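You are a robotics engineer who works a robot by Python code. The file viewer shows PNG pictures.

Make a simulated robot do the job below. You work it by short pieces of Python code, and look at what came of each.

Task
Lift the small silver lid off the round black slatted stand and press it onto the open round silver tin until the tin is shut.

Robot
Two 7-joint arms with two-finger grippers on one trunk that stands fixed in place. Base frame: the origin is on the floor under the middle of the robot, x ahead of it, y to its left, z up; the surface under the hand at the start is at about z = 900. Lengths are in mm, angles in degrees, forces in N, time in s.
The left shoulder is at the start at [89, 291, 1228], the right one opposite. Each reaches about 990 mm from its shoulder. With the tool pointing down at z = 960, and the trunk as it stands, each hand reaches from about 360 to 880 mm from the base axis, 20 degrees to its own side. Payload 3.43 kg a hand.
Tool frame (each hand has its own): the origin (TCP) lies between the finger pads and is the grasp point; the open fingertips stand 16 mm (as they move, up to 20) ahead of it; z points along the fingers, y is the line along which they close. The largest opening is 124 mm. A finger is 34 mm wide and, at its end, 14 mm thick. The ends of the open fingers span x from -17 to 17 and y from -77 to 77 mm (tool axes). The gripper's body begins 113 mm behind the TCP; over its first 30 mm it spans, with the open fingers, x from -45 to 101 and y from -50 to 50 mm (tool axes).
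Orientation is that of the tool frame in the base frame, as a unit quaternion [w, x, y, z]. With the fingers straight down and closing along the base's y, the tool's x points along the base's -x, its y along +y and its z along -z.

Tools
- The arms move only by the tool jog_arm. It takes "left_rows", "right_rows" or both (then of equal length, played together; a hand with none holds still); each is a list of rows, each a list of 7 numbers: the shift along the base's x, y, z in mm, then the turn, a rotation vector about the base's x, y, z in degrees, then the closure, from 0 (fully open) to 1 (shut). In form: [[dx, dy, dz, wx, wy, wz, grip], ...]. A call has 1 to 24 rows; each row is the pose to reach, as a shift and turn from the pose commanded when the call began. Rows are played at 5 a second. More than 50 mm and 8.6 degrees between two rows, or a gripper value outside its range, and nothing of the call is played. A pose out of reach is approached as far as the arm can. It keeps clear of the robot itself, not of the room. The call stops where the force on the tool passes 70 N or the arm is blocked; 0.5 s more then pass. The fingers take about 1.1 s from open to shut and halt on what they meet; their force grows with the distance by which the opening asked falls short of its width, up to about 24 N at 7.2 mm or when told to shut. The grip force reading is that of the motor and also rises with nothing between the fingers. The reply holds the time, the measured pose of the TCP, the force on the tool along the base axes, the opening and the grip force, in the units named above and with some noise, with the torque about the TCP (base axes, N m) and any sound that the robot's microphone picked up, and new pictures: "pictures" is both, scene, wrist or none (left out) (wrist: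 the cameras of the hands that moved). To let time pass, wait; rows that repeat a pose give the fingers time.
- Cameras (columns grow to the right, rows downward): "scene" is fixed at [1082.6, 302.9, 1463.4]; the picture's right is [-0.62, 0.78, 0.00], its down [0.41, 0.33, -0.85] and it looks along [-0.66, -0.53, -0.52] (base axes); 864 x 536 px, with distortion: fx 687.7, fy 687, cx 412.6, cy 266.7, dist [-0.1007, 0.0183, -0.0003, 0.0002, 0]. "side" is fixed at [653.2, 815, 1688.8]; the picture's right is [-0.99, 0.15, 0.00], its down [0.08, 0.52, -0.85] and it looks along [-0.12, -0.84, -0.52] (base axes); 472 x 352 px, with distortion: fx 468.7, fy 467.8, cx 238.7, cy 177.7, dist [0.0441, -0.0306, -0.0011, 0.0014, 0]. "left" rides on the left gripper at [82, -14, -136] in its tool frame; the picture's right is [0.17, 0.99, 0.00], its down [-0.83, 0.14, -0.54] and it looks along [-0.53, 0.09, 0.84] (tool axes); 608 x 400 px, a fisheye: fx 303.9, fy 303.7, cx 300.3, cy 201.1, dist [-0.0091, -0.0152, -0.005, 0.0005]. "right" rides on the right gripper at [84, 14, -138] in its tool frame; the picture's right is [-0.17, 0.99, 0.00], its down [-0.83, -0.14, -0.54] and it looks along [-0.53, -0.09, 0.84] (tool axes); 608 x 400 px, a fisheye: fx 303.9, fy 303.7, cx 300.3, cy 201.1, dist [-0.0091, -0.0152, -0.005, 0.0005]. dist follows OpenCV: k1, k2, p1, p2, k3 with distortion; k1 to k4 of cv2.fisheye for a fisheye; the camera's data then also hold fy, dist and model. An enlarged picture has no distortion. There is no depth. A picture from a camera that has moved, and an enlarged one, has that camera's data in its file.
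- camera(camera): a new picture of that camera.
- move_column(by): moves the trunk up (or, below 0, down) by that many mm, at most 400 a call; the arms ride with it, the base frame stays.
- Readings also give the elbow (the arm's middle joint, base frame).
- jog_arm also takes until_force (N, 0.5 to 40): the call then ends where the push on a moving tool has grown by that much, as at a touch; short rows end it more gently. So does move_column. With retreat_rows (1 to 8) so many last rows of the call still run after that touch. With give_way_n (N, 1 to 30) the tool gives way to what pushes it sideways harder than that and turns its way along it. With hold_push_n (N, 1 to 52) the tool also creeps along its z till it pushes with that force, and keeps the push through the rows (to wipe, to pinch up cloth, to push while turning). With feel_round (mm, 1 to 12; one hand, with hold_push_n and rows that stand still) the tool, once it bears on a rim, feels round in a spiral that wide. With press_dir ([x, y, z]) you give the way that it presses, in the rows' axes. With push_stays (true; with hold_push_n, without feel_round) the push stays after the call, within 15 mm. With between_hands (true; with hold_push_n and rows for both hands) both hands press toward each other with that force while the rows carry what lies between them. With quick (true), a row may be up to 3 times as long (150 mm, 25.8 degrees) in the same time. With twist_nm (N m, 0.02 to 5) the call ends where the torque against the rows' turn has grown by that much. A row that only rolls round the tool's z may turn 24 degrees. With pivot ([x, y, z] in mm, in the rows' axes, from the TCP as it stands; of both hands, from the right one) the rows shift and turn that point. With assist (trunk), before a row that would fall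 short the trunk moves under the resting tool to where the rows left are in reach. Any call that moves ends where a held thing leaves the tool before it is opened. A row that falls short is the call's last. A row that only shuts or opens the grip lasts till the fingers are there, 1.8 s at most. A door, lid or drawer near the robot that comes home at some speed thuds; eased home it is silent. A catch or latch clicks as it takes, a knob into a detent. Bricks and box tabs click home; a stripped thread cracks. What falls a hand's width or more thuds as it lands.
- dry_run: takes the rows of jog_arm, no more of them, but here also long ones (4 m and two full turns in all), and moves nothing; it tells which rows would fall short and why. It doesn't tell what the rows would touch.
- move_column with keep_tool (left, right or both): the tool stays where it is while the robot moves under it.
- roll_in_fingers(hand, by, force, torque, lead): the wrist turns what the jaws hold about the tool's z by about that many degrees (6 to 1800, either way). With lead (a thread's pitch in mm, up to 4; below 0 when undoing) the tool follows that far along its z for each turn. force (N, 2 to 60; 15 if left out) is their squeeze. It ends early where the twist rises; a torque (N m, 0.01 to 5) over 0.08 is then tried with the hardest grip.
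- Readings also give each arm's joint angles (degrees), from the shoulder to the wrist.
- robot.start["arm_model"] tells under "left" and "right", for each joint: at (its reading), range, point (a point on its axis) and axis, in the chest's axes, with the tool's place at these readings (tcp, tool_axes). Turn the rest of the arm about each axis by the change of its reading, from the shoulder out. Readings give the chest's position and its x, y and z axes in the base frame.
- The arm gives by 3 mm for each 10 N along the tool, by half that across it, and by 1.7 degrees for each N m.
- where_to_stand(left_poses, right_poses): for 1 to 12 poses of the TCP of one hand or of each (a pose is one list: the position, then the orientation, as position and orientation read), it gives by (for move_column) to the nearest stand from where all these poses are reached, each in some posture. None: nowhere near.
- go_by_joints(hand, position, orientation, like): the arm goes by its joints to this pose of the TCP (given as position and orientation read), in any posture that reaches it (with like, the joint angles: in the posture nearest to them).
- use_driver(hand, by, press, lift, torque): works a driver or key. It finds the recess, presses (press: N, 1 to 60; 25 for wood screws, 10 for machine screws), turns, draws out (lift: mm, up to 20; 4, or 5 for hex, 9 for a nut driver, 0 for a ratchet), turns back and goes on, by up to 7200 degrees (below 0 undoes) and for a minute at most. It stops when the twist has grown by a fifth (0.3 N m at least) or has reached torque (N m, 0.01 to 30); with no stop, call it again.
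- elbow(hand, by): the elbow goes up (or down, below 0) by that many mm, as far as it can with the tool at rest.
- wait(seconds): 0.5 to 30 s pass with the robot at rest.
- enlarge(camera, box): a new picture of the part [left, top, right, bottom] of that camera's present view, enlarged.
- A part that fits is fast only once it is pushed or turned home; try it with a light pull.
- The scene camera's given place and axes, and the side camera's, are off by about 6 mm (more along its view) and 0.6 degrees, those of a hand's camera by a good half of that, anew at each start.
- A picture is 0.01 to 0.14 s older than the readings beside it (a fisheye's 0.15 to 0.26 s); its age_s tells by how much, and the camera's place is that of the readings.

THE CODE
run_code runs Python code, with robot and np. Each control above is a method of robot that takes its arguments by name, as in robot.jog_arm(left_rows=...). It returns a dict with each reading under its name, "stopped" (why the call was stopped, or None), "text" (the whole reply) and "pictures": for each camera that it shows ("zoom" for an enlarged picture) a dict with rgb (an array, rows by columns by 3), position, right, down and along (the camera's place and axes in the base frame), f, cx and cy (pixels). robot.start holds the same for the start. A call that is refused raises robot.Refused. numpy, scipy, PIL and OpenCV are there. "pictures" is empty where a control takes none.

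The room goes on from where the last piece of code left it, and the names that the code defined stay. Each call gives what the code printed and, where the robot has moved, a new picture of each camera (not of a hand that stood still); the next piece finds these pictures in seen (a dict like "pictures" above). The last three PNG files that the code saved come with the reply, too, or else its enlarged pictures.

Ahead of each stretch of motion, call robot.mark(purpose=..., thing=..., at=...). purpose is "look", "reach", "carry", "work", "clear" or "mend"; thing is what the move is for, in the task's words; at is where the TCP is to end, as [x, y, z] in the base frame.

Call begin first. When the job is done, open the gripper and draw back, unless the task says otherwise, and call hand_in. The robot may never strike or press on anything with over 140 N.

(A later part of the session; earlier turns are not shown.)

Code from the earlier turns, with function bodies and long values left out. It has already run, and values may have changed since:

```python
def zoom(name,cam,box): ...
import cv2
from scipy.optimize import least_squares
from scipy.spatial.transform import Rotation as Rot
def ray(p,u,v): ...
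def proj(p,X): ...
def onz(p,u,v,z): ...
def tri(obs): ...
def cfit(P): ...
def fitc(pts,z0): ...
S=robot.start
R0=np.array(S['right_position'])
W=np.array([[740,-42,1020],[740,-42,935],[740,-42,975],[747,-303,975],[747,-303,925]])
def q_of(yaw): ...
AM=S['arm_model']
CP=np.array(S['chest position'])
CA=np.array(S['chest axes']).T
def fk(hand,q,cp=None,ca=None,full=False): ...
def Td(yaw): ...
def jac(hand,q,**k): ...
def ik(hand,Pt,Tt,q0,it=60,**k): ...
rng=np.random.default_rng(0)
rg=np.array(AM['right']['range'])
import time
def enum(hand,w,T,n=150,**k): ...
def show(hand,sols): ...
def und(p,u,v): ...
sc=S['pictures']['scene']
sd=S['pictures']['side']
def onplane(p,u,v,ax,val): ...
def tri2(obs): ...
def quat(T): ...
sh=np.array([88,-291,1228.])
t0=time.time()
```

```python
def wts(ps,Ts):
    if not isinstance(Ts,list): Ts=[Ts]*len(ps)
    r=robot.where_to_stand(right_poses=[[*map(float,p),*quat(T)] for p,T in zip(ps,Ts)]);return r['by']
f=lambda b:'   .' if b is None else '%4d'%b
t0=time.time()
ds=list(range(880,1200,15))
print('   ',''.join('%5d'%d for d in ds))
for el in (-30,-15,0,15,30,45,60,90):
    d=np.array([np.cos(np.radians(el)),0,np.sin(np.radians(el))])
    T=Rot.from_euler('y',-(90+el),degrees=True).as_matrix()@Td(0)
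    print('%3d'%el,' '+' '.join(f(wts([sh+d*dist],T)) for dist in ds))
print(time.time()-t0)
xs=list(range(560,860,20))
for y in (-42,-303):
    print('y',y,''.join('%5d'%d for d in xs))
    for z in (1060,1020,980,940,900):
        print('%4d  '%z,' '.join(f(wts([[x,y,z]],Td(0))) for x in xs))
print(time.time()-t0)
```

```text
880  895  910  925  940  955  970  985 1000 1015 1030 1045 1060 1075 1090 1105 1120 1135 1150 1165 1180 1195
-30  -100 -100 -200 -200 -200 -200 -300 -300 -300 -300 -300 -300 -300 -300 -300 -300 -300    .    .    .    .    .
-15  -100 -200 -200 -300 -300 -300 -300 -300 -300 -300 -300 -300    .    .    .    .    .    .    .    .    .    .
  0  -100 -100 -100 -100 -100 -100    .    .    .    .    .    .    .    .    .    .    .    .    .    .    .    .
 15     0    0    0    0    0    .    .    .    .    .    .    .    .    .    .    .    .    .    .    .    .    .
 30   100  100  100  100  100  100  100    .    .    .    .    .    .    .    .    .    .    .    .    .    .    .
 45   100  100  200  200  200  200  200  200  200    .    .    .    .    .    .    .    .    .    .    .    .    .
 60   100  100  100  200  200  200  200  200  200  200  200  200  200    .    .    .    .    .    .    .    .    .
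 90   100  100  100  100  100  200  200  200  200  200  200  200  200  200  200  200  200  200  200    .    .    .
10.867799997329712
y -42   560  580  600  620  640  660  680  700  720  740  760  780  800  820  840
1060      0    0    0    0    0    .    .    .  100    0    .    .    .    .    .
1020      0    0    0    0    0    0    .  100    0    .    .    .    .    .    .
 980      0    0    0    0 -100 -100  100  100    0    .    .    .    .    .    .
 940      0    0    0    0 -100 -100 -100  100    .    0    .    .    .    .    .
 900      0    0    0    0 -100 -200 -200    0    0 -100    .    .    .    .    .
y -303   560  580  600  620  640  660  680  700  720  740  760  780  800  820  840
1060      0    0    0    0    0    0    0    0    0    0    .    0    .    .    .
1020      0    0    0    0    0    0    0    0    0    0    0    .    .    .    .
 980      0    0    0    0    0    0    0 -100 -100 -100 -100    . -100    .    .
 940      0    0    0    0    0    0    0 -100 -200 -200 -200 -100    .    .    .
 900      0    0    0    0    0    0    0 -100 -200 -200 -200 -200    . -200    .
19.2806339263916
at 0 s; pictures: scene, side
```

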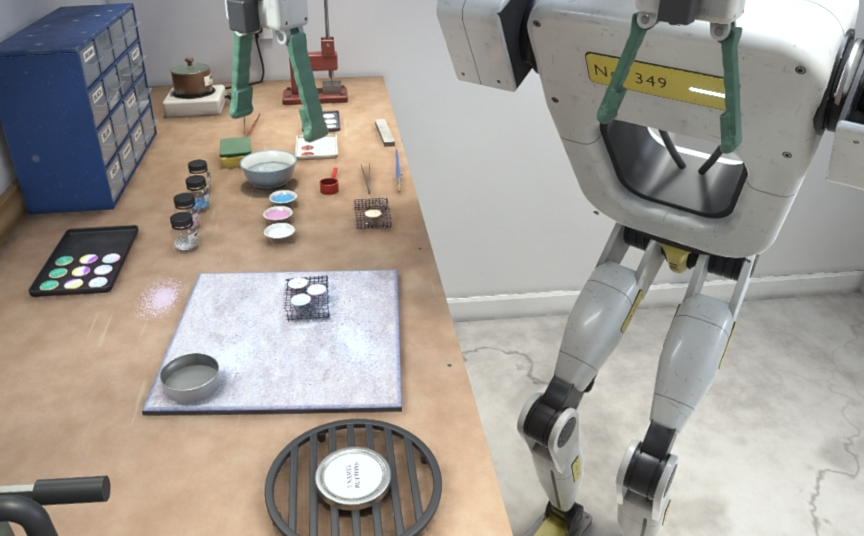

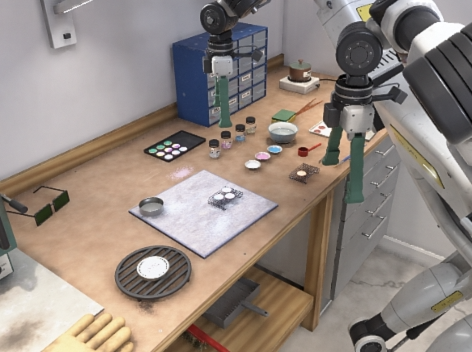

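```python
def cp_of(by): return CP+np.array([np.interp(by,[-300,-200,-100,0,50,100,150,200],[60,35,14,0,-11,-26,-50,-90]),0,by])
def ik_free(Pt,Tt,q0,**k):
    # soft limits: minimise the worst use of range
    rg=np.array(AM['right']['range'])
    def res(q):
        P,T=fk('right',q,**k)
        m=np.minimum(q-rg[:,0],rg[:,1]-q)
        return np.r_[(Pt-P)*5,25*np.degrees(Rot.from_matrix(Tt@T.T).as_rotvec()),np.maximum(0,15-m)*0.3]
    s=least_squares(res,q0,max_nfev=60);q=s.x
    return q,np.linalg.norm(s.fun[:6])/5,np.minimum(q-rg[:,0],rg[:,1]-q).min()
for by in (0,40,60,80,100,120):
    print('by',by)
    for w in ([740,-42,1000],[740,-42,932],[744,-170,965],[747,-303,965],[747,-303,932]):
        q,e,m=ik_free(np.array(w,float),Td(0),[93,-10,-11,49,3,-112,18],cp=cp_of(by))
        print('   ',w,q.round(0),round(e,1),'margin',round(m,1))
```

```text
by 0
    [740, -42, 1000] [  99.  -18.  -16.   48.   18. -118.    7.] 0.0 margin -2.6
    [740, -42, 932] [  94.  -18.  -18.   47.   21. -111.    4.] 0.0 margin 3.5
    [744, -170, 965] [  90.   -9.   -6.   62.    1. -121.    9.] 0.0 margin -5.8
    [747, -303, 965] [  89.    1.    1.   65.    0. -122.   -1.] 0.0 margin -7.2
    [747, -303, 932] [  87.    1.    1.   64.    0. -119.   -1.] 0.0 margin -4.0
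by 40
    [740, -42, 1000] [  98.  -18.  -17.   44.   22. -112.    3.] 0.0 margin 3.0
    [740, -42, 932] [106. -15.  -2.  16. -54. -92.  69.] 0.0 margin 8.0
    [744, -170, 965] [  89.   -8.   -6.   58.    2. -115.    9.] 0.0 margin -0.3
    [747, -303, 965] [  88.    1.    1.   61.    0. -117.   -1.] 0.0 margin -1.8
    [747, -303, 932] [  85.    1.    1.   60.    0. -113.   -1.] 0.0 margin 1.7
by 60
    [740, -42, 1000] [  97.  -19.  -14.   42.   15. -109.    8.] 0.0 margin 4.4
    [740, -42, 932] [105. -15.  -5.  17. -46. -90.  62.] 0.0 margin 7.9
    [744, -170, 965] [  88.   -8.   -6.   55.    2. -112.    9.] 0.0 margin 2.7
    [747, -303, 965] [  87.    1.    1.   58.    0. -114.   -1.] 0.0 margin 1.3
    [747, -303, 932] [  85.    1.    1.   56.    0. -110.   -1.] 0.0 margin 4.9
by 80
    [740, -42, 1000] [108. -16.  -0.  16. -46. -95.  61.] 0.0 margin 7.3
    [740, -42, 932] [103. -16.  -6.  17. -35. -88.  52.] 0.0 margin 7.4
    [744, -170, 965] [  88.   -8.   -7.   52.    4. -109.    7.] 0.0 margin 6.2
    [747, -303, 965] [  87.    1.    1.   55.    0. -110.   -1.] 0.0 margin 4.6
    [747, -303, 932] [  86.    1.   -3.   52.   11. -106.  -10.] 0.0 margin 8.5
by 100
    [740, -42, 1000] [107. -16.  -3.  16. -37. -93.  53.] 0.0 margin 7.0
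    [740, -42, 932] [101. -17.  -7.  16. -18. -87.  37.] 0.0 margin 6.1
    [744, -170, 965] [  93.  -10.  -15.   38.   43. -103.  -26.] 0.0 margin 11.8
    [747, -303, 965] [  91.    1.   13.   44.  -41. -106.   32.] 0.1 margin 8.8
    [747, -303, 932] [ 97.   6.   5.  26. -59. -93.  51.] 0.0 margin 22.4
by 120
    [740, -42, 1000] [105. -17.  -5.  16. -17. -90.  35.] 0.0 margin 5.7
    [740, -42, 932] [103. -19.  -6.  10.  -0. -81.  20.] 6.4 margin 4.2
    [744, -170, 965] [  91.   -8.   -2.   40.  -13. -100.   21.] 0.0 margin 15.0
    [747, -303, 965] [100.   6.   3.  22. -54. -91.  48.] 0.0 margin 20.3
    [747, -303, 932] [100.   6.  -3.  17. -50. -83.  45.] 0.0 margin 15.0
at 0 s; pictures: none, as the robot has not moved
```

```python
cp80=cp_of(80)
for tilt in (0,-8):
    ca80=Rot.from_euler('y',tilt,degrees=True).as_matrix()@CA
    qs,e,_=ik('right',R0+[0,0,80],Td(0),AM['right']['at'],cp=cp80,ca=ca80);print('start',qs.round(1),e)
    for yaw in (0,20):
        qt,e,_=ik('right',np.array([740,-42,1020.]),Td(yaw),[98+tilt,-19,0,40,-15,-108,35],cp=cp80,ca=ca80);print('target',qt.round(1),e)
    P0=fk('right',qs,cp80,ca80)[0];P1=fk('right',qt,cp80,ca80)[0]
    for s in np.linspace(0,1,11):
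        q=qs+(qt-qs)*s;P,T,pts,_=fk('right',q,cp80,ca80,True)
        u=(P1-P0)/np.linalg.norm(P1-P0);a=np.clip((P-P0)@u,0,np.linalg.norm(P1-P0))
        print(round(s,1),P.round(0),T[:,2].round(2),'elbow',pts[3].round(0),'wrist',pts[5].round(0),'dev',np.linalg.norm(P-P0-a*u).round(0))
```

```text
start [ -1.3 147.   46.4  97.2 -79.3  43.8 140.1] 0.053472989842517804
target [  98.8  -18.6   -2.6   38.   -16.4 -106.9   33.9] 0.001483519979729393
target [ 100.1  -18.4    0.2   35.4  -25.2 -106.3   21.4] 0.026994867303299017
0.0 [ 530. -347. 1259.] [ 0.  0. -1.] elbow [ 269. -481. 1577.] wrist [ 530. -347. 1504.] dev 0.0
0.1 [ 595. -483. 1330.] [ 0.42  0.06 -0.91] elbow [ 194. -570. 1544.] wrist [ 494. -498. 1552.] dev 167.0
0.2 [ 612. -642. 1368.] [ 0.71 -0.01 -0.71] elbow [ 131. -635. 1472.] wrist [ 438. -639. 1541.] dev 325.0
0.3 [ 596. -792. 1340.] [ 0.83 -0.18 -0.54] elbow [  98. -670. 1373.] wrist [ 393. -749. 1471.] dev 457.0
0.4 [ 581. -891. 1241.] [ 0.81 -0.33 -0.49] elbow [ 102. -673. 1266.] wrist [ 383. -810. 1360.] dev 547.0
0.5 [ 599. -907. 1097.] [ 0.72 -0.39 -0.57] elbow [ 143. -643. 1169.] wrist [ 422. -810. 1236.] dev 587.0
0.6 [ 655. -826.  959.] [ 0.61 -0.33 -0.72] elbow [ 212. -582. 1100.] wrist [ 504. -745. 1134.] dev 579.0
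0.7 [ 729. -661.  873.] [ 0.49 -0.17 -0.86] elbow [ 292. -497. 1071.] wrist [ 609. -621. 1083.] dev 530.0
0.8 [ 786. -449.  863.] [ 0.33 -0.   -0.94] elbow [ 365. -393. 1084.] wrist [ 705. -449. 1094.] dev 402.0
0.9 [ 794. -230.  921.] [ 0.15  0.07 -0.99] elbow [ 412. -281. 1133.] wrist [ 757. -248. 1163.] dev 213.0
1.0 [ 740.  -42. 1020.] [-0.  0. -1.] elbow [ 419. -169. 1203.] wrist [ 740.  -42. 1265.] dev 0.0
start [ -8.9 147.   45.6  98.  -78.2  43.8 140.8] 0.06620922601831242
target [  90.3  -18.6   -2.7   38.6  -16.5 -107.    34. ] 0.0022688542458356485
target [  91.5  -18.4    0.2   36.1  -25.3 -106.5   21.5] 0.0301143514823283
0.0 [ 530. -347. 1259.] [ 0.  0. -1.] elbow [ 269. -481. 1581.] wrist [ 530. -347. 1504.] dev 0.0
0.1 [ 597. -481. 1329.] [ 0.42  0.07 -0.91] elbow [ 194. -570. 1546.] wrist [ 495. -497. 1551.] dev 165.0
0.2 [ 615. -639. 1368.] [ 0.71 -0.01 -0.71] elbow [ 132. -635. 1474.] wrist [ 441. -637. 1541.] dev 323.0
0.3 [ 600. -787. 1342.] [ 0.83 -0.17 -0.53] elbow [  99. -670. 1375.] wrist [ 397. -745. 1472.] dev 454.0
0.4 [ 586. -887. 1244.] [ 0.81 -0.33 -0.48] elbow [ 104. -673. 1268.] wrist [ 387. -806. 1362.] dev 543.0
0.5 [ 603. -904. 1102.] [ 0.73 -0.4  -0.56] elbow [ 144. -643. 1171.] wrist [ 425. -806. 1239.] dev 583.0
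0.6 [ 658. -824.  964.] [ 0.62 -0.33 -0.71] elbow [ 213. -582. 1102.] wrist [ 507. -742. 1138.] dev 576.0
0.7 [ 731. -661.  877.] [ 0.49 -0.17 -0.85] elbow [ 293. -497. 1072.] wrist [ 611. -618. 1086.] dev 527.0
0.8 [ 787. -449.  866.] [ 0.33 -0.01 -0.94] elbow [ 365. -393. 1084.] wrist [ 705. -447. 1097.] dev 401.0
0.9 [ 794. -230.  922.] [ 0.15  0.07 -0.99] elbow [ 412. -281. 1132.] wrist [ 756. -248. 1164.] dev 213.0
1.0 [ 740.  -42. 1020.] [-0.  0. -1.] elbow [ 419. -169. 1202.] wrist [ 740.  -42. 1265.] dev 0.0
at 0 s; pictures: none, as the robot has not moved
```

```python
m=AM['right'];AX=np.array(m['axis']);AX/=np.linalg.norm(AX,axis=1)[:,None];PT=np.array(m['point']);AT=np.array(m['at'])
TA=Rot.from_matrix(np.array(m['tool_axes']).T).as_matrix()
def fkv(Q,cp,ca):
    n=len(Q);R=np.tile(np.eye(3),(n,1,1));t=np.zeros((n,3));pts=[];axs=[]
    for i in range(7):
        pts.append(R@PT[i]+t);axs.append(R@AX[i])
        Ri=Rot.from_rotvec(AX[i][None]*np.radians(Q[:,i]-AT[i])[:,None]).as_matrix()
        t=np.einsum('nij,nj->ni',R,PT[i]-Ri@PT[i])+t;R=R@Ri
    P=cp+(R@np.array(m['tcp'])+t)@ca.T
    return P,ca@R@TA,cp+np.stack(pts,1)@ca.T,np.stack(axs,1)@ca.T
from scipy.sparse import lil_matrix
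def plan(qs,qt,cp,ca,N=23,wp=0.5,wr=1.5,ws=1.5):
    rg=np.array(m['range'])
    s=np.linspace(0,1,N+1);K=6
    B=np.stack([np.sin(np.pi*(k+1)*s) for k in range(K)],1)
    base=qs+(qt-qs)*s[:,None]
    def res(x):
        Q=base+B@x.reshape(K,7)
        P,T,pts,_=fkv(Q,cp,ca)
        dP=np.diff(P,axis=0);dR=np.degrees(Rot.from_matrix(T[1:]@T[:-1].transpose(0,2,1)).as_rotvec())
        mm=np.minimum(Q-rg[:,0],rg[:,1]-Q)
        need=np.minimum(8,np.minimum(s,1-s)*60)[:,None]
        return np.r_[np.diff(Q,axis=0).ravel(),wp*dP.ravel(),wr*dR.ravel(),ws*wp*np.diff(dP,axis=0).ravel(),3*np.maximum(0,need-mm).ravel(),np.maximum(0,P[-1,2]+60*np.minimum(1,(1-s)*3)-P[:,2])]
    sol=least_squares(res,np.zeros(K*7),max_nfev=80)
    return base+B@sol.x.reshape(K,7)
def rows_of(Q,cp,ca,g0,g1):
    P,T,pts,_=fkv(Q,cp,ca)
    rv=np.degrees(Rot.from_matrix(T@T[0].T).as_rotvec())
    return [[*map(float,P[i]-P[0]),*map(float,rv[i]),float(g0+(g1-g0)*i/(len(Q)-1))] for i in range(1,len(Q))]
qt,e,_=ik('right',np.array([740,-42,935.]),Td(0),[93,-18,-11,49,3,-112,18])
for wp,wr in ((0.25,1.0),(0.5,1.5),(0.5,0.7),(1.0,1.0)):
    Q=plan(AT.copy(),qt,CP,CA,wp=wp,wr=wr)
    P,T,pts,_=fkv(Q,CP,CA)
    dR=np.degrees(Rot.from_matrix(T[1:]@T[:-1].transpose(0,2,1)).magnitude());dP=np.linalg.norm(np.diff(P,axis=0),axis=1)
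    print(wp,wr,'len',dP.sum().round(),dP.max().round(),'rot',dR.sum().round(),dR.max().round(1))
    for i in range(0,24,3): print('  ',Q[i].round(0),P[i].round(0),T[i][:,2].round(2))
    print(robot.dry_run(right_rows=rows_of(Q,CP,CA,0,0.2))['text'])
```

```text
0.25 1.0 len 624.0 35.0 rot 152.0 8.9
   [  3. 147.  42. 103. -74.  45. 144.] [ 529. -346. 1179.] [ 0.  0. -1.]
   [ 13. 122.  34. 116. -60.  26. 136.] [ 544. -398. 1139.] [ 0.33  0.23 -0.92]
   [ 25.  95.  19. 126. -51.   4. 120.] [ 566. -414. 1093.] [ 0.63  0.38 -0.68]
   [ 38.  68.   5. 127. -47. -18. 102.] [ 616. -383. 1047.] [ 0.81  0.37 -0.44]
   [ 49.  43.  -7. 123. -44. -43.  83.] [ 684. -319. 1014.] [ 0.9   0.25 -0.36]
   [ 59.  19. -13. 113. -36. -68.  63.] [ 746. -239.  995.] [ 0.88  0.1  -0.46]
   [ 71.   0. -15.  95. -24. -91.  44.] [ 779. -161.  974.] [ 0.68  0.01 -0.73]
   [  84.  -12.  -13.   69.   -8. -107.   28.] [768. -86. 950.] [ 0.29 -0.   -0.96]
right hand would fall short: row 17, 18, 19, 20, 21, 22, 23 (row 17: joint 2 at its end (1 is at the shoulder); short by 4.0 mm and 1.0 degrees; another posture of the arm reaches the last pose; with assist the robot looks for a place from which the rows are in reach)
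0.5 1.5 len 500.0 29.0 rot 158.0 9.6
   [  3. 147.  42. 103. -74.  45. 144.] [ 529. -346. 1179.] [ 0.  0. -1.]
   [ 12. 124.  36. 120. -55.  25. 143.] [ 538. -358. 1140.] [ 0.33  0.27 -0.91]
   [ 25.  96.  17. 133. -42.   1. 128.] [ 550. -353. 1097.] [ 0.64  0.46 -0.62]
   [ 38.  69.  -0. 136. -41. -22. 108.] [ 583. -316. 1056.] [ 0.81  0.44 -0.39]
   [ 46.  43. -11. 133. -40. -49.  88.] [ 633. -258. 1020.] [ 0.9   0.3  -0.33]
   [ 54.  18. -18. 124. -33. -75.  65.] [ 681. -193.  996.] [ 0.88  0.12 -0.46]
   [ 65.  -2. -18. 106. -22. -97.  44.] [ 720. -131.  974.] [ 0.68  0.03 -0.73]
   [  80.  -13.  -14.   76.   -7. -110.   28.] [741. -74. 950.] [ 0.28  0.01 -0.96]
right hand would fall short: row 17, 18, 19, 20, 21, 22, 23 (row 17: joint 1, 2 at its end (1 is at the shoulder); short by 14.0 mm and 4.0 degrees; another posture of the arm reaches the last pose; with assist the robot looks for a place from which the rows are in reach)
0.5 0.7 len 468.0 26.0 rot 179.0 11.8
   [  3. 147.  42. 103. -74.  45. 144.] [ 529. -346. 1179.] [ 0.  0. -1.]
   [ 12. 121.  35. 120. -51.  28. 135.] [ 541. -344. 1147.] [ 0.33  0.37 -0.87]
   [ 24.  90.  16. 132. -35.   3. 118.] [ 557. -328. 1112.] [ 0.65  0.59 -0.48]
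   [ 36.  63.  -1. 135. -32. -19.  99.] [ 592. -288. 1075.] [ 0.81  0.53 -0.24]
   [ 44.  40. -12. 132. -30. -44.  81.] [ 639. -237. 1039.] [ 0.9   0.36 -0.23]
   [ 52.  18. -19. 125. -23. -71.  62.] [ 683. -180. 1006.] [ 0.9   0.18 -0.4 ]
   [ 64.  -1. -20. 107. -15. -95.  44.] [ 720. -126.  975.] [ 0.69  0.06 -0.72]
   [  80.  -13.  -16.   76.   -5. -110.   29.] [740. -72. 950.] [ 0.28  0.01 -0.96]
right hand would fall short: row 17, 18, 19, 20, 21, 22, 23 (row 17: joint 2 at its end (1 is at the shoulder); short by 9.0 mm and 3.0 degrees; another posture of the arm reaches the last pose; with assist the robot looks for a place from which the rows are in reach)
1.0 1.0 len 451.0 24.0 rot 183.0 13.2
   [  3. 147.  42. 103. -74.  45. 144.] [ 529. -346. 1179.] [ 0.  0. -1.]
   [ 13. 119.  33. 121. -46.  27. 139.] [ 542. -328. 1148.] [ 0.34  0.44 -0.83]
   [ 26.  87.  10. 134. -26.  -1. 121.] [ 559. -303. 1115.] [ 0.68  0.63 -0.37]
   [ 38.  62.  -7. 136. -25. -21. 101.] [ 591. -260. 1080.] [ 0.81  0.55 -0.18]
   [ 45.  39. -15. 134. -27. -45.  82.] [ 629. -214. 1045.] [ 0.9   0.38 -0.21]
   [ 51.  17. -21. 127. -20. -73.  61.] [ 666. -164. 1012.] [ 0.9   0.19 -0.4 ]
   [ 62.  -1. -21. 110. -14. -97.  44.] [ 702. -116.  979.] [ 0.7   0.08 -0.71]
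   [  79.  -13.  -16.   79.   -6. -111.   29.] [730. -69. 951.] [ 0.29  0.01 -0.96]
right hand would fall short: row 17, 18, 19, 20, 21, 22, 23 (row 17: joint 2, 7 at its end (1 is at the shoulder); short by 15.0 mm and 5.0 degrees; another posture of the arm reaches the last pose; with assist the robot looks for a place from which the rows are in reach)
at 0 s; pictures: scene, side
```

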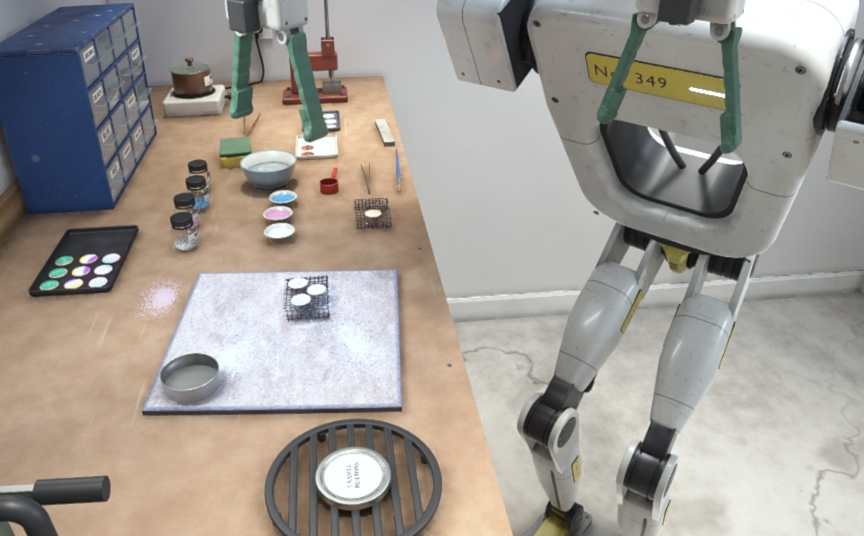

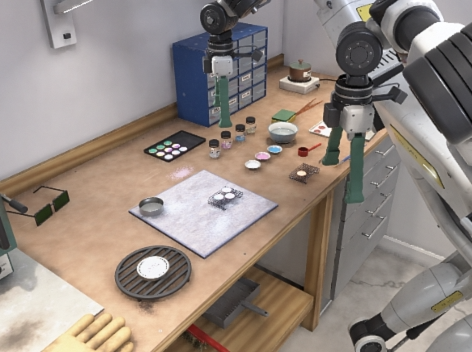

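```python
def sim(Q,cp,ca,sub=4,verbose=True):
    P,T,_,_=fkv(Q,cp,ca);q=Q[0].copy();out=[]
    for i in range(1,len(Q)):
        dr=Rot.from_matrix(T[i]@T[i-1].T).as_rotvec()
        for k in range(1,sub+1):
            q,e,pts=ik('right',P[i-1]+(P[i]-P[i-1])*k/sub,Rot.from_rotvec(dr*k/sub).as_matrix()@T[i-1],q,it=15,cp=cp,ca=ca)
        out.append(q)
        if verbose: print(i,q.round(0),Q[i].round(0),round(e,1),pts[3].round())
    return np.array(out)
Q=plan(AT.copy(),qt,CP,CA,wp=0.5,wr=1.5)
_=sim(Q,CP,CA)
```

```text
1 [  5. 139.  43. 109. -69.  39. 145.] [  6. 139.  41. 109. -68.  39. 145.] 0.0 [ 246. -529. 1488.]
2 [  6. 130.  43. 115. -65.  32. 144.] [  9. 132.  39. 115. -61.  33. 145.] 0.0 [ 223. -571. 1457.]
3 [  7. 121.  43. 120. -60.  24. 142.] [ 12. 124.  36. 120. -55.  25. 143.] 0.0 [ 198. -610. 1415.]
4 [  8. 111.  42. 125. -56.  16. 139.] [ 16. 115.  30. 126. -50.  17. 140.] 0.0 [ 173. -642. 1363.]
5 [  8. 101.  41. 130. -52.   8. 134.] [ 20. 106.  24. 130. -45.   9. 134.] 0.0 [ 149. -664. 1306.]
6 [  6.  93.  39. 133. -47.   0. 128.] [ 25.  96.  17. 133. -42.   1. 128.] 0.0 [ 129. -674. 1256.]
7 [  3.  89.  36. 135. -38.  -7. 122.] [ 30.  87.  11. 135. -41.  -7. 121.] 0.0 [ 117. -676. 1227.]
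8 [ -2.  90.  31. 136. -24. -14. 116.] [ 34.  78.   5. 136. -40. -15. 115.] 0.0 [ 120. -675. 1227.]
9 [-10.  97.  26. 136.  -7. -22. 110.] [ 38.  69.  -0. 136. -41. -22. 108.] 0.0 [ 149. -671. 1254.]
10 [-21. 106.  26. 136.   9. -30. 106.] [ 41.  60.  -4. 136. -41. -31. 101.] 0.0 [ 200. -657. 1277.]
11 [-30. 114.  29. 135.  20. -39. 103.] [ 44.  51.  -8. 135. -41. -40.  95.] 0.0 [ 253. -635. 1284.]
12 [-36. 122.  33. 133.  26. -48. 102.] [ 46.  43. -11. 133. -40. -49.  88.] 0.0 [ 301. -608. 1284.]
13 [-38. 130.  35. 131.  22. -57. 110.] [ 49.  34. -14. 131. -38. -58.  80.] 0.0 [ 343. -573. 1294.]
14 [-36. 138.  40. 129.  -1. -62. 134.] [ 51.  26. -16. 128. -36. -67.  72.] 0.0 [ 377. -530. 1318.]
15 [-37. 146.  50. 124. -32. -60. 163.] [ 54.  18. -18. 124. -33. -75.  65.] 0.0 [ 406. -484. 1329.]
16 [-49. 147.  71. 118. -56. -55. 169.] [ 57.  11. -18. 119. -29. -83.  57.] 0.0 [ 424. -475. 1274.]
17 [-66. 147.  97. 111. -72. -52. 160.] [ 60.   4. -18. 113. -26. -90.  51.] 68.9 [ 425. -474. 1191.]
18 [-65. 147. 100. 103. -78. -42. 160.] [ 65.  -2. -18. 106. -22. -97.  44.] 70.9 [ 426. -474. 1260.]
19 [-63. 147. 100.  97. -80. -31. 157.] [  69.   -6.  -17.   97.  -17. -103.   39.] 111.3 [ 426. -474. 1266.]
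20 [-63. 147. 100.  90. -83. -21. 152.] [  75.  -10.  -16.   87.  -12. -107.   33.] 149.9 [ 425. -474. 1268.]
21 [-59. 147.  99. 100. -84. -17. 158.] [  80.  -13.  -14.   76.   -7. -110.   28.] 179.4 [ 425. -477. 1198.]
22 [-59. 147.  98.  99. -84. -11. 157.] [  86.  -16.  -13.   63.   -2. -111.   23.] 196.5 [ 425. -476. 1198.]
23 [-60. 147.  98.  99. -84.  -7. 157.] [  93.  -18.  -11.   49.    3. -112.   18.] 210.3 [ 425. -476. 1197.]
at 0 s; pictures: none, as the robot has not moved
```

```python
def nullv(P,pts,axs):
    J=np.concatenate([np.cross(axs,P[:,None]-pts)/300,axs],2).transpose(0,2,1)
    n=np.stack([(-1)**i*np.linalg.det(np.delete(J,i,2)) for i in range(7)],1)
    return n/np.linalg.norm(n,axis=1)[:,None]
def plan2(qs,qt,cp,ca,N=24,wp=0.3,wr=1.5,ws=1.5,wn=6,K=7,x0=None,mg=8,clear=60):
    rg=np.array(m['range'])
    s=np.linspace(0,1,N+1)
    B=np.stack([np.sin(np.pi*(k+1)*s) for k in range(K)],1)
    base=qs+(qt-qs)*s[:,None]
    def res(x):
        Q=base+B@x.reshape(K,7)
        P,T,pts,axs=fkv(Q,cp,ca)
        n=nullv(P,pts,axs);n=(n[1:]+n[:-1])/2
        dQ=np.diff(Q,axis=0)
        dP=np.diff(P,axis=0);dR=np.degrees(Rot.from_matrix(T[1:]@T[:-1].transpose(0,2,1)).as_rotvec())
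        mm=np.minimum(Q-rg[:,0],rg[:,1]-Q)
        need=np.minimum(mg,np.minimum(s,1-s)*60)[:,None]
        return np.r_[dQ.ravel(),wn*(n*dQ).sum(1),wp*dP.ravel(),wr*dR.ravel(),ws*wp*np.diff(dP,axis=0).ravel(),3*np.maximum(0,need-mm).ravel(),np.maximum(0,P[-1,2]+clear*np.minimum(1,(1-s)*3)-P[:,2]),10*np.maximum(0,np.linalg.norm(dR,axis=1)-8.0)]
    sol=least_squares(res,np.zeros(K*7) if x0 is None else x0,max_nfev=80)
    return base+B@sol.x.reshape(K,7)
def report(Q,cp,ca,step=3):
    P,T,pts,_=fkv(Q,cp,ca)
    dR=np.degrees(Rot.from_matrix(T[1:]@T[:-1].transpose(0,2,1)).magnitude());dP=np.linalg.norm(np.diff(P,axis=0),axis=1)
    print('len',dP.sum().round(),dP.max().round(),'rot',dR.sum().round(),dR.max().round(1))
    for i in range(0,len(Q),step): print('  ',Q[i].round(0),P[i].round(0),T[i][:,2].round(2),'el',pts[i,3].round(),'wr',pts[i,5].round(),'cam',(P[i]+T[i]@[84,14,-138]).round())
for wp,wr in ((0.2,1.0),(0.4,1.5)):
    Q=plan2(AT.copy(),qt,CP,CA,wp=wp,wr=wr);report(Q,CP,CA)
    print(sim(Q,CP,CA,verbose=False)[-1].round())
    print(robot.dry_run(right_rows=rows_of(Q,CP,CA,0,0.2))['text'])
```

```text
len 716.0 40.0 rot 167.0 8.3
   [  3. 147.  42. 103. -74.  45. 144.] [ 529. -346. 1179.] [ 0.  0. -1.] el [ 267. -484. 1510.] wr [ 529. -346. 1424.] cam [ 445. -332. 1317.]
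   [ 13. 121.  34. 116. -66.  23. 127.] [ 539. -441. 1132.] [ 0.32  0.13 -0.94] el [ 181. -613. 1419.] wr [ 459. -472. 1361.] cam [ 414. -461. 1233.]
   [ 18.  92.  27. 122. -59.   0. 106.] [ 567. -466. 1069.] [ 0.63  0.26 -0.74] el [ 123. -674. 1252.] wr [ 414. -529. 1249.] cam [ 417. -509. 1114.]
   [ 16.  70.  20. 128. -39. -21.  82.] [ 598. -438. 1022.] [ 0.85  0.26 -0.45] el [  85. -657. 1105.] wr [ 389. -501. 1133.] cam [ 441. -476. 1009.]
   [ 27.  46.   1. 128. -16. -40.  49.] [ 639. -391.  995.] [ 0.96  0.1  -0.25] el [  98. -569.  961.] wr [ 403. -416. 1057.] cam [ 484. -402.  947.]
   [ 49.  27. -17. 121.  -3. -64.  29.] [ 713. -302.  999.] [ 0.94 -0.01 -0.35] el [ 219. -459.  906.] wr [ 483. -299. 1084.] cam [ 554. -294.  967.]
   [ 68.  12. -27. 105.  -0. -91.  29.] [ 755. -213.  980.] [ 0.74 -0.1  -0.67] el [ 335. -357.  939.] wr [ 574. -188. 1143.] cam [ 598. -185. 1008.]
   [  80.   -6.  -22.   80.   -0. -107.   22.] [ 763. -122.  961.] [ 0.4  -0.08 -0.91] el [ 393. -240.  996.] wr [ 663. -104. 1184.] cam [ 630.  -98. 1051.]
   [  93.  -18.  -11.   49.    3. -112.   18.] [740. -42. 935.] [-0.  0. -1.] el [ 421. -164. 1079.] wr [ 740.  -42. 1180.] cam [ 656.  -28. 1073.]
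[  93.  -18.  -10.   49.   -0. -112.   21.]
every row is in reach
len 591.0 34.0 rot 169.0 8.4
   [  3. 147.  42. 103. -74.  45. 144.] [ 529. -346. 1179.] [ 0.  0. -1.] el [ 267. -484. 1510.] wr [ 529. -346. 1424.] cam [ 445. -332. 1317.]
   [ 11. 121.  38. 120. -64.  23. 137.] [ 529. -395. 1133.] [ 0.32  0.17 -0.93] el [ 187. -609. 1422.] wr [ 450. -438. 1361.] cam [ 404. -419. 1233.]
   [ 15.  93.  32. 130. -57.   1. 118.] [ 544. -405. 1078.] [ 0.61  0.33 -0.72] el [ 125. -674. 1258.] wr [ 394. -487. 1253.] cam [ 395. -452. 1121.]
   [ 13.  71.  22. 136. -38. -19.  92.] [ 566. -379. 1036.] [ 0.83  0.37 -0.43] el [  79. -658. 1110.] wr [ 363. -468. 1141.] cam [ 411. -424. 1021.]
   [ 22.  44.   2. 136. -17. -38.  54.] [ 598. -333. 1005.] [ 0.95  0.22 -0.22] el [  75. -558.  950.] wr [ 365. -388. 1059.] cam [ 446. -353.  954.]
   [ 41.  22. -15. 130.  -5. -65.  29.] [ 659. -254. 1000.] [ 0.94  0.09 -0.33] el [ 179. -429.  879.] wr [ 430. -276. 1081.] cam [ 501. -255.  967.]
   [ 62.   9. -25. 114.  -1. -93.  29.] [ 706. -178.  979.] [ 0.75 -0.   -0.66] el [ 303. -339.  911.] wr [ 522. -177. 1141.] cam [ 547. -162. 1007.]
   [  76.   -7.  -22.   87.   -0. -108.   23.] [ 737. -104.  959.] [ 0.42 -0.03 -0.91] el [ 376. -234.  978.] wr [ 635.  -97. 1182.] cam [ 603.  -86. 1049.]
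   [  93.  -18.  -11.   49.    3. -112.   18.] [740. -42. 935.] [-0.  0. -1.] el [ 421. -164. 1079.] wr [ 740.  -42. 1180.] cam [ 656.  -28. 1073.]
[  93.  -19.   -9.   49.   -3. -112.   23.]
every row is in reach
at 0 s; pictures: scene, side
```

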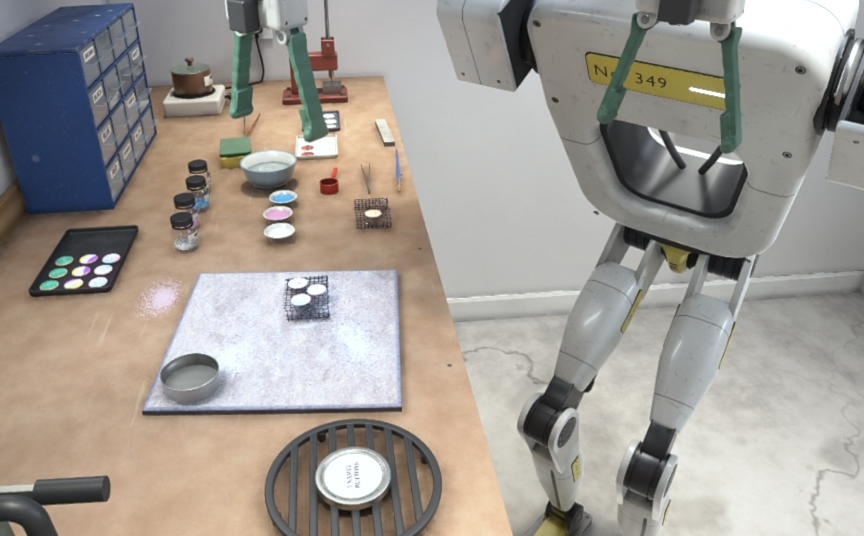

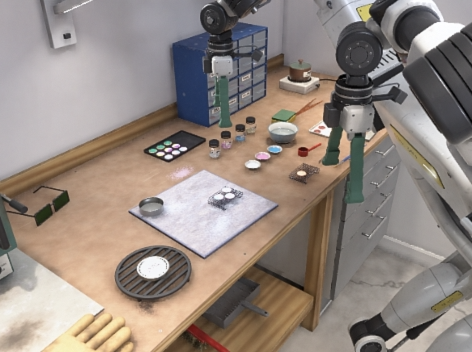

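```python
def plan3(qs,Pt,Tt,qt,cp,ca,N=24,wp=0.3,wr=1.5,ws=1.5,wn=6,K=7,mg=8,clear=50,elz=1070):
    rg=np.array(m['range'])
    s=np.linspace(0,1,N+1)
    B=np.stack([np.sin(np.pi*(k+1)*s) for k in range(K)],1)
    base=qs+(qt-qs)*s[:,None]
    def res(x):
        Q=base+B@x.reshape(K,7)
        P,T,pts,axs=fkv(Q,cp,ca)
        n=nullv(P,pts,axs);n=(n[1:]+n[:-1])/2
        dQ=np.diff(Q,axis=0)
        dP=np.diff(P,axis=0);dR=np.degrees(Rot.from_matrix(T[1:]@T[:-1].transpose(0,2,1)).as_rotvec())
        mm=np.minimum(Q-rg[:,0],rg[:,1]-Q)
        need=np.minimum(mg,np.minimum(s,1-s+0.1)*60)[:,None]
        cam=P+T@np.array([84,14,-138.])
        return np.r_[dQ.ravel(),wn*(n*dQ).sum(1),wp*dP.ravel(),wr*dR.ravel(),ws*wp*np.diff(dP,axis=0).ravel(),3*np.maximum(0,need-mm).ravel(),
           np.maximum(0,P[-1,2]+clear*np.minimum(1,(1-s)*3)-P[:,2]),10*np.maximum(0,np.linalg.norm(dR,axis=1)-8.0),3*np.maximum(0,np.linalg.norm(dP,axis=1)-45),
           0.7*np.maximum(0,elz-pts[:,3,2]),0.7*np.maximum(0,1040-cam[:,2])]
    sol=least_squares(res,np.zeros(K*7),max_nfev=100)
    return base+B@sol.x.reshape(K,7)
by=85;cpb=cp_of(by);cab=Rot.from_euler('y',-6,degrees=True).as_matrix()@CA
Pt=np.array([740,-42,1005.])
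qt,e,_=ik('right',Pt,Td(0),[92,-19,-8,40,0,-108,22],cp=cpb,ca=cab);print(qt.round(),e)
for dz in (by,0):
    qs,e,_=ik('right',R0+[0,0,dz],Td(0),AT,cp=cpb,ca=cab);print('start',qs.round(1),e)
    Q=plan3(qs,Pt,Td(0),qt,cpb,cab);report(Q,cpb,cab)
    Qs=sim(Q,cpb,cab,verbose=False);print(Qs[-1].round(),'min elbow z',fkv(Qs,cpb,cab)[2][:,3,2].min())
```

```text
[  91.  -18.   -8.   38.   -1. -105.   21.] 0.023379923177421744
start [ -7.4 147.   46.2  97.4 -78.9  43.7 140.3] 0.07102792587767218
len 824.0 45.0 rot 155.0 8.3
   [ -7. 147.  46.  97. -79.  44. 140.] [ 530. -347. 1264.] [ 0.  0. -1.] el [ 269. -481. 1583.] wr [ 530. -347. 1509.] cam [ 446. -333. 1402.]
   [  3. 123.  38. 114. -71.  19. 127.] [ 532. -454. 1222.] [ 0.33  0.03 -0.94] el [ 179. -603. 1513.] wr [ 450. -460. 1453.] cam [ 406. -461. 1324.]
   [ 11.  94.  32. 124. -66.  -8. 107.] [ 545. -506. 1164.] [ 0.65  0.07 -0.75] el [ 105. -673. 1351.] wr [ 385. -523. 1349.] cam [ 392. -526. 1212.]
   [  9.  75.  23. 128. -45. -32.  84.] [ 577. -506. 1107.] [ 0.85  0.01 -0.53] el [  70. -666. 1223.] wr [ 369. -509. 1236.] cam [ 416. -519. 1108.]
   [ 25.  58.  -3. 125. -19. -53.  51.] [ 627. -484. 1076.] [ 0.91 -0.15 -0.37] el [  98. -617. 1110.] wr [ 403. -447. 1168.] cam [ 467. -478. 1051.]
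   [ 55.  40. -27. 112. -12. -78.  33.] [ 713. -402. 1063.] [ 0.82 -0.3  -0.48] el [ 241. -526. 1063.] wr [ 512. -328. 1181.] cam [ 553. -377. 1060.]
   [ 70.  18. -34.  93. -11. -98.  31.] [ 755. -289. 1043.] [ 0.61 -0.37 -0.7 ] el [ 346. -393. 1068.] wr [ 605. -198. 1215.] cam [ 606. -241. 1085.]
   [  79.   -4.  -22.   69.   -8. -107.   23.] [ 761. -163. 1024.] [ 0.31 -0.21 -0.93] el [ 391. -252. 1108.] wr [ 685. -111. 1251.] cam [ 639. -127. 1124.]
   [  91.  -18.   -8.   38.   -1. -105.   21.] [ 740.  -42. 1005.] [ 0.  0. -1.] el [ 410. -164. 1190.] wr [ 740.  -42. 1250.] cam [ 656.  -28. 1143.]
[  91.  -18.   -7.   38.   -6. -105.   26.] min elbow z 1064.3460030640008
start [-11.5 144.9  40.9 105.7 -66.2  35.8 149.8] 0.00411926577783247
len 756.0 43.0 rot 150.0 8.2
   [-11. 145.  41. 106. -66.  36. 150.] [ 530. -347. 1179.] [ 0.  0. -1.] el [ 284. -494. 1561.] wr [ 530. -347. 1424.] cam [ 446. -333. 1317.]
   [  1. 122.  30. 120. -61.  12. 133.] [ 527. -445. 1155.] [ 0.34  0.04 -0.94] el [ 184. -609. 1500.] wr [ 444. -456. 1385.] cam [ 400. -452. 1256.]
   [ 11.  95.  22. 127. -58. -14. 111.] [ 542. -490. 1117.] [ 0.65  0.06 -0.76] el [ 108. -673. 1353.] wr [ 384. -506. 1303.] cam [ 389. -507. 1167.]
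   [ 10.  77.  15. 129. -40. -36.  86.] [ 573. -491. 1078.] [ 0.84 -0.01 -0.54] el [  75. -667. 1229.] wr [ 367. -490. 1211.] cam [ 411. -498. 1082.]
   [ 28.  58.  -8. 126. -16. -56.  51.] [ 625. -469. 1061.] [ 0.9  -0.16 -0.4 ] el [ 106. -614. 1107.] wr [ 404. -430. 1159.] cam [ 465. -458. 1040.]
   [ 56.  39. -30. 112. -11. -80.  36.] [ 710. -388. 1057.] [ 0.81 -0.31 -0.5 ] el [ 249. -521. 1064.] wr [ 512. -312. 1180.] cam [ 551. -359. 1057.]
   [ 70.  17. -34.  93. -10. -99.  33.] [ 751. -279. 1043.] [ 0.6  -0.37 -0.71] el [ 348. -387. 1068.] wr [ 603. -188. 1216.] cam [ 603. -229. 1086.]
   [  79.   -4.  -22.   68.   -7. -107.   23.] [ 760. -158. 1025.] [ 0.31 -0.21 -0.93] el [ 391. -249. 1109.] wr [ 685. -108. 1252.] cam [ 638. -121. 1125.]
   [  91.  -18.   -8.   38.   -1. -105.   21.] [ 740.  -42. 1005.] [ 0.  0. -1.] el [ 410. -164. 1190.] wr [ 740.  -42. 1250.] cam [ 656.  -28. 1143.]
[  91.  -18.   -7.   38.   -6. -105.   25.] min elbow z 1064.1992134244474
at 0 s; pictures: none, as the robot has not moved
```

```python
robot.mark(purpose='reach',thing='small silver lid',at=[740,-42,1005])
r=robot.move_column(by=75,keep_tool='right');print(r['text'])
```

```text
time_s: 1.9
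left_position: [346.0, 77.7, 1290.0]
left_orientation: [0.0, 0.0, 1.0, 0.0]
left_force: [-0.2, 0.1, 0.1]
left_ft_torque: [0.0, 0.01, 0.0]
left_gripper_width: 123.9
left_finger_force: 0.0
left_joint angles: [164.1, 16.6, -82.8, 118.2, -83.5, 49.5, -162.4]
left_elbow: [328.2, 369.8, 1583.8]
right_position: [529.3, -345.5, 1178.9]
right_orientation: [0.0, 0.0, 1.0, 0.0]
right_force: [0.2, -0.2, -0.3]
right_ft_torque: [0.01, -0.02, -0.04]
right_gripper_width: 124.1
right_finger_force: 0.1
right_joint angles: [-8.7, 144.5, 41.3, 106.7, -67.3, 36.8, 149.9]
right_elbow: [283.6, -500.0, 1551.1]
trunk travel left (down, up): [-459.0, 132.0]
chest position: [56.8, -0.0, 1311.7]
chest axes: [[0.8922, 0.0, -0.4516], [0.0, 1.0, 0.0], [0.4516, 0.0, 0.8922]]
at 2 s; pictures: scene, left, side
```

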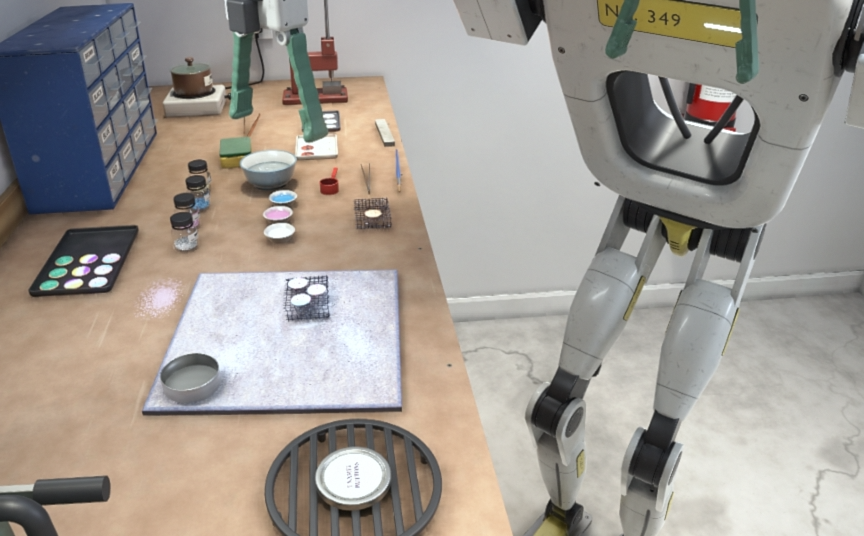

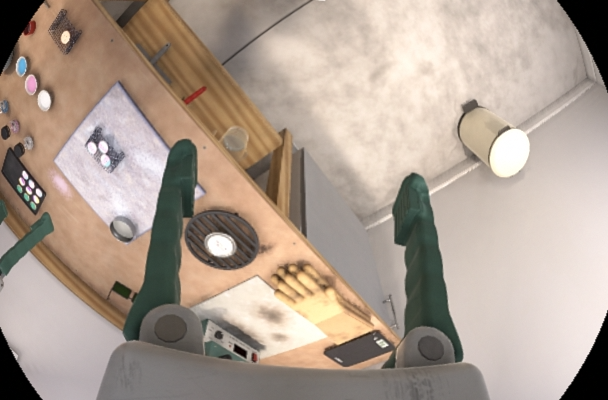

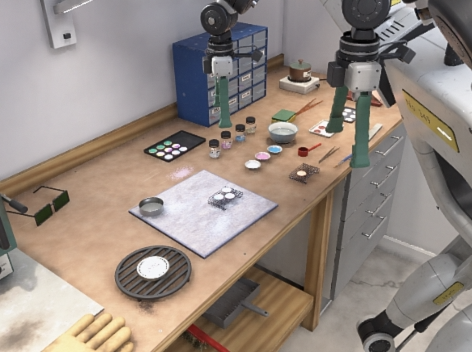

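```python
cp=np.array(r['chest position']);ca=np.array(r['chest axes']).T
qs=np.array(r['right_joint angles']);print(fk('right',qs,cp,ca)[0])
Pt=np.array([740,-42,1005.])
qt,e,_=ik('right',Pt,Td(0),[92,-19,-10,40,3,-108,19],cp=cp,ca=ca);print(qt.round(),e)
Q=plan3(qs,Pt,Td(0),qt,cp,ca,wp=0.35);report(Q,cp,ca,2)
Qs=sim(Q,cp,ca,verbose=False);print(Qs[-1].round(),'min elbow z',fkv(Qs,cp,ca)[2][:,3,2].min())
Pn=np.array(r['right_position'])
rows=rows_of(Q,cp,ca,0,0.2);rows[-1]=[*map(float,Pt-Pn),0,0,0,0.2]
print(robot.dry_run(right_rows=rows)['text'])
later=[[745,-38,928],[740,-42,965],[747,-303,970],[742,-303,930],[747,-303,990]]
print(robot.dry_run(right_rows=rows[1::2]+[[*map(float,np.array(w)-Pn),0,0,0,0.2] for w in later])['text'])
q=Qs[-1]
for w in later:
    q,e,pts=ik('right',np.array(w,float),Td(0),q,cp=cp,ca=ca);print(w,q.round(),round(e,1))
```

```text
[ 529.36608488 -347.00158708 1178.27932689]
[  91.  -19.  -10.   43.    3. -108.   18.] 0.0023820570037476666
len 745.0 44.0 rot 157.0 8.3
   [ -9. 144.  41. 107. -67.  37. 150.] [ 529. -347. 1178.] [-0. -0. -1.] el [ 284. -497. 1554.] wr [ 530. -347. 1423.] cam [ 445. -333. 1316.]
   [ -1. 130.  35. 117. -63.  21. 140.] [ 532. -412. 1161.] [ 0.23  0.03 -0.97] el [ 222. -573. 1522.] wr [ 475. -418. 1400.] cam [ 417. -412. 1276.]
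   [  8. 112.  28. 124. -61.   3. 126.] [ 535. -462. 1145.] [ 0.47  0.06 -0.88] el [ 154. -641. 1445.] wr [ 419. -478. 1360.] cam [ 395. -475. 1226.]
   [ 13.  95.  23. 128. -59. -14. 112.] [ 552. -484. 1119.] [ 0.67  0.07 -0.74] el [ 115. -673. 1342.] wr [ 388. -500. 1300.] cam [ 397. -500. 1164.]
   [ 12.  82.  19. 130. -47. -31.  96.] [ 575. -487. 1094.] [ 0.81  0.02 -0.58] el [  93. -674. 1254.] wr [ 376. -493. 1236.] cam [ 414. -498. 1105.]
   [ 15.  70.   9. 130. -29. -45.  73.] [ 598. -488. 1081.] [ 0.9  -0.07 -0.42] el [  80. -654. 1172.] wr [ 377. -471. 1185.] cam [ 437. -487. 1063.]
   [ 31.  57.  -9. 126. -13. -59.  47.] [ 639. -468. 1073.] [ 0.91 -0.19 -0.36] el [ 123. -612. 1093.] wr [ 415. -422. 1161.] cam [ 480. -456. 1045.]
   [ 52.  46. -27. 118.  -8. -75.  34.] [ 698. -414. 1070.] [ 0.86 -0.28 -0.42] el [ 221. -556. 1063.] wr [ 486. -346. 1173.] cam [ 538. -393. 1055.]
   [ 67.  33. -37. 107.  -7. -90.  33.] [ 739. -353. 1064.] [ 0.76 -0.37 -0.53] el [ 308. -485. 1065.] wr [ 553. -262. 1196.] cam [ 582. -314. 1073.]
   [  74.   18.  -37.   94.   -6. -101.   30.] [ 759. -275. 1050.] [ 0.61 -0.39 -0.69] el [ 363. -390. 1066.] wr [ 608. -180. 1219.] cam [ 610. -224. 1089.]
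   [  78.    2.  -29.   78.   -4. -106.   24.] [ 769. -192. 1034.] [ 0.43 -0.28 -0.86] el [ 392. -291. 1083.] wr [ 662. -123. 1244.] cam [ 634. -148. 1113.]
   [  84.  -10.  -19.   61.   -2. -108.   19.] [ 766. -119. 1018.] [ 0.22 -0.13 -0.97] el [ 407. -217. 1122.] wr [ 712.  -88. 1255.] cam [ 654.  -92. 1131.]
   [  91.  -19.  -10.   43.    3. -108.   18.] [ 740.  -42. 1005.] [ 0.  0. -1.] el [ 414. -164. 1170.] wr [ 740.  -42. 1250.] cam [ 656.  -28. 1143.]
[  91.  -19.   -8.   43.   -3. -108.   23.] min elbow z 1062.8746819090647
right hand would fall short: row 17, 18, 19, 20, 21, 22, 23, 24 (row 17: joint 2, 5 at its end (1 is at the shoulder); short by 27.0 mm and 4.0 degrees; another posture of the arm reaches the last pose; with assist the robot looks for a place from which the rows are in reach)
every row is in reach
[745, -38, 928] [ 89. -18.  -9.  33.  -3. -97.  23.] 0.0
[740, -42, 965] [  88.  -18.   -9.   41.   -3. -104.   23.] 0.0
[747, -303, 970] [  82.   -0.    5.   58.  -11. -113.    8.] 0.0
[742, -303, 930] [  79.    0.    5.   57.  -12. -109.    8.] 0.0
[747, -303, 990] [  83.    0.    3.   59.   -6. -115.    4.] 0.1
at 2 s; pictures: scene, side
```

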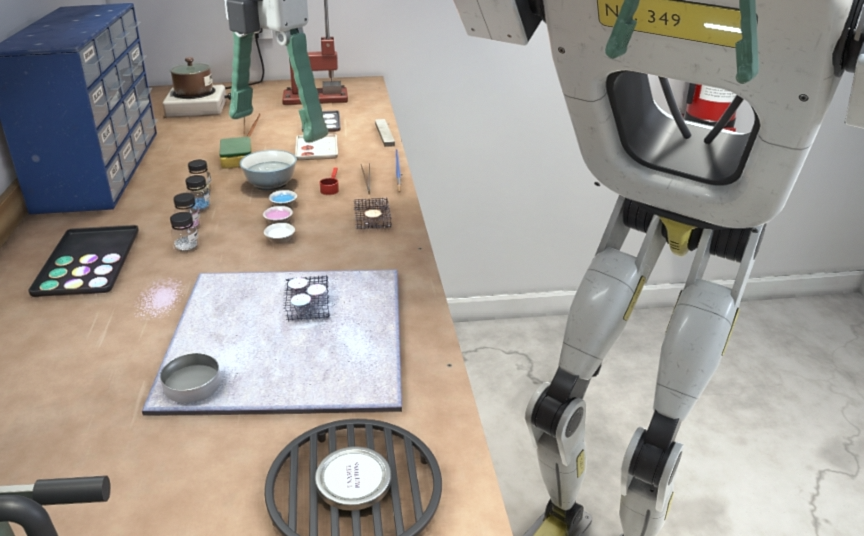

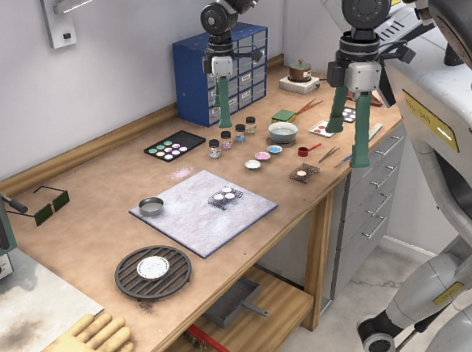

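```python
import re
def parse(t):
    if t.startswith('every'): return (99,(),0,0)
    mm=re.search(r'\(row (\d+): (.*?); short by ([\d.]+) mm and ([\d.]+)',t)
    if not mm: return (-1,t,0,0)
    js=re.match(r'joint ([\d, ]+) at',mm.group(2))
    return (int(mm.group(1)),tuple(int(x) for x in js.group(1).split(',')) if js else mm.group(2),float(mm.group(3)),float(mm.group(4)))
s=np.linspace(0,1,25);Bm=np.stack([np.sin(np.pi*(k+1)*s)*np.sin(np.pi*s) for k in range(3)],1)
RG=np.array(m['range'])
data=[];t0=time.time()
for i in range(90):
    Qp=np.clip(Q+Bm@(rng.normal(size=(3,7))*np.array([1,0.7,0.4])[:,None]*np.array([10,8,10,5,14,8,14])),RG[:,0],RG[:,1]) if i else Q
    res=parse(robot.dry_run(right_rows=rows_of(Qp,cp,ca,0,0.2))['text'])
    data.append((Qp,res))
    if time.time()-t0>45:break
print(time.time()-t0,len(data));print([d[1] for d in data])
```

```text
28.13369846343994 90
[(17, (2, 5), 27.0, 4.0), (99, (), 0, 0), (17, (2, 5), 37.0, 6.0), (16, (5, 7), 32.0, 7.0), (19, (2, 5), 11.0, 1.0), (99, (), 0, 0), (15, (2, 5), 11.0, 1.0), (99, (), 0, 0), (17, (1, 2), 48.0, 5.0), (18, (2, 5), 8.0, 2.0), (99, (), 0, 0), (99, (), 0, 0), (99, (), 0, 0), (17, (2, 5), 31.0, 10.0), (99, (), 0, 0), (99, (), 0, 0), (18, (2, 5), 57.0, 6.0), (16, (1, 2, 5), 54.0, 12.0), (15, (1, 2), 26.0, 4.0), (99, (), 0, 0), (99, (), 0, 0), (17, (2, 5), 18.0, 4.0), (18, (2, 5), 26.0, 4.0), (16, (1, 2), 20.0, 4.0), (16, (2, 5), 56.0, 9.0), (99, (), 0, 0), (16, (2, 5), 47.0, 9.0), (18, (2, 5), 22.0, 3.0), (99, (), 0, 0), (18, (2, 5), 50.0, 8.0), (18, (1, 2), 65.0, 8.0), (99, (), 0, 0), (16, (1, 2), 4.0, 1.0), (17, (2, 5, 7), 14.0, 3.0), (99, (), 0, 0), (99, (), 0, 0), (13, (1, 7), 9.0, 1.0), (99, (), 0, 0), (16, (2, 5), 31.0, 5.0), (16, (2, 5), 16.0, 5.0), (18, (2, 5), 34.0, 7.0), (17, (2, 5),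 42.0, 7.0), (16, (1, 2), 21.0, 4.0), (99, (), 0, 0), (99, (), 0, 0), (16, (1, 2, 7), 30.0, 6.0), (17, (2, 5), 41.0, 4.0), (99, (), 0, 0), (14, (5, 7), 80.0, 11.0), (18, (2, 5), 56.0, 5.0), (99, (), 0, 0), (16, (1, 2), 6.0, 1.0), (15, (2, 5), 12.0, 2.0), (13, (5, 7), 49.0, 15.0), (18, (2, 5), 80.0, 10.0), (18, (2, 5), 35.0, 4.0), (15, (1, 2), 21.0, 2.0), (99, (), 0, 0), (18, (2, 5), 49.0, 3.0), (16, (1, 2, 5), 32.0, 1.0), (18, (1, 2), 10.0, 1.0), (99, (), 0, 0), (17, (2, 5), 6.0, 1.0), (19, (1, 2), 48.0, 10.0), (14, (1, 7), 53.0, 6.0), (99, (), 0, 0), (18, (2, 5), 12.0, 2.0), (19, (2, 5), 41.0, 5.0), (99, (), 0, 0), (99, (), 0, 0), (99, (), 0, 0), (99, (), 0, 0), (17, (1, 2), 33.0, 7.0), (99, (), 0, 0), (16, (1, 2), 8.0, 1.0), (17, (2, 5), 16.0, 3.0), (18, (2,), 55.0, 8.0), (18, (2, 5), 38.0, 6.0), (16, (1, 2), 41.0, 8.0), (14, (1, 5, 7), 48.0, 12.0), (18, (2, 5), 43.0, 7.0), (18, (2, 5), 79.0, 8.0), (99, (), 0, 0), (99, (), 0, 0), (17, (2, 5), 17.0, 3.0), (16, (1, 2), 39.0, 5.0), (99, (), 0, 0), (17, (2, 5), 55.0, 8.0), (99, (), 0, 0), (17, (2, 5), 23.0, 3.0)]
at 2 s; pictures: scene, side
```

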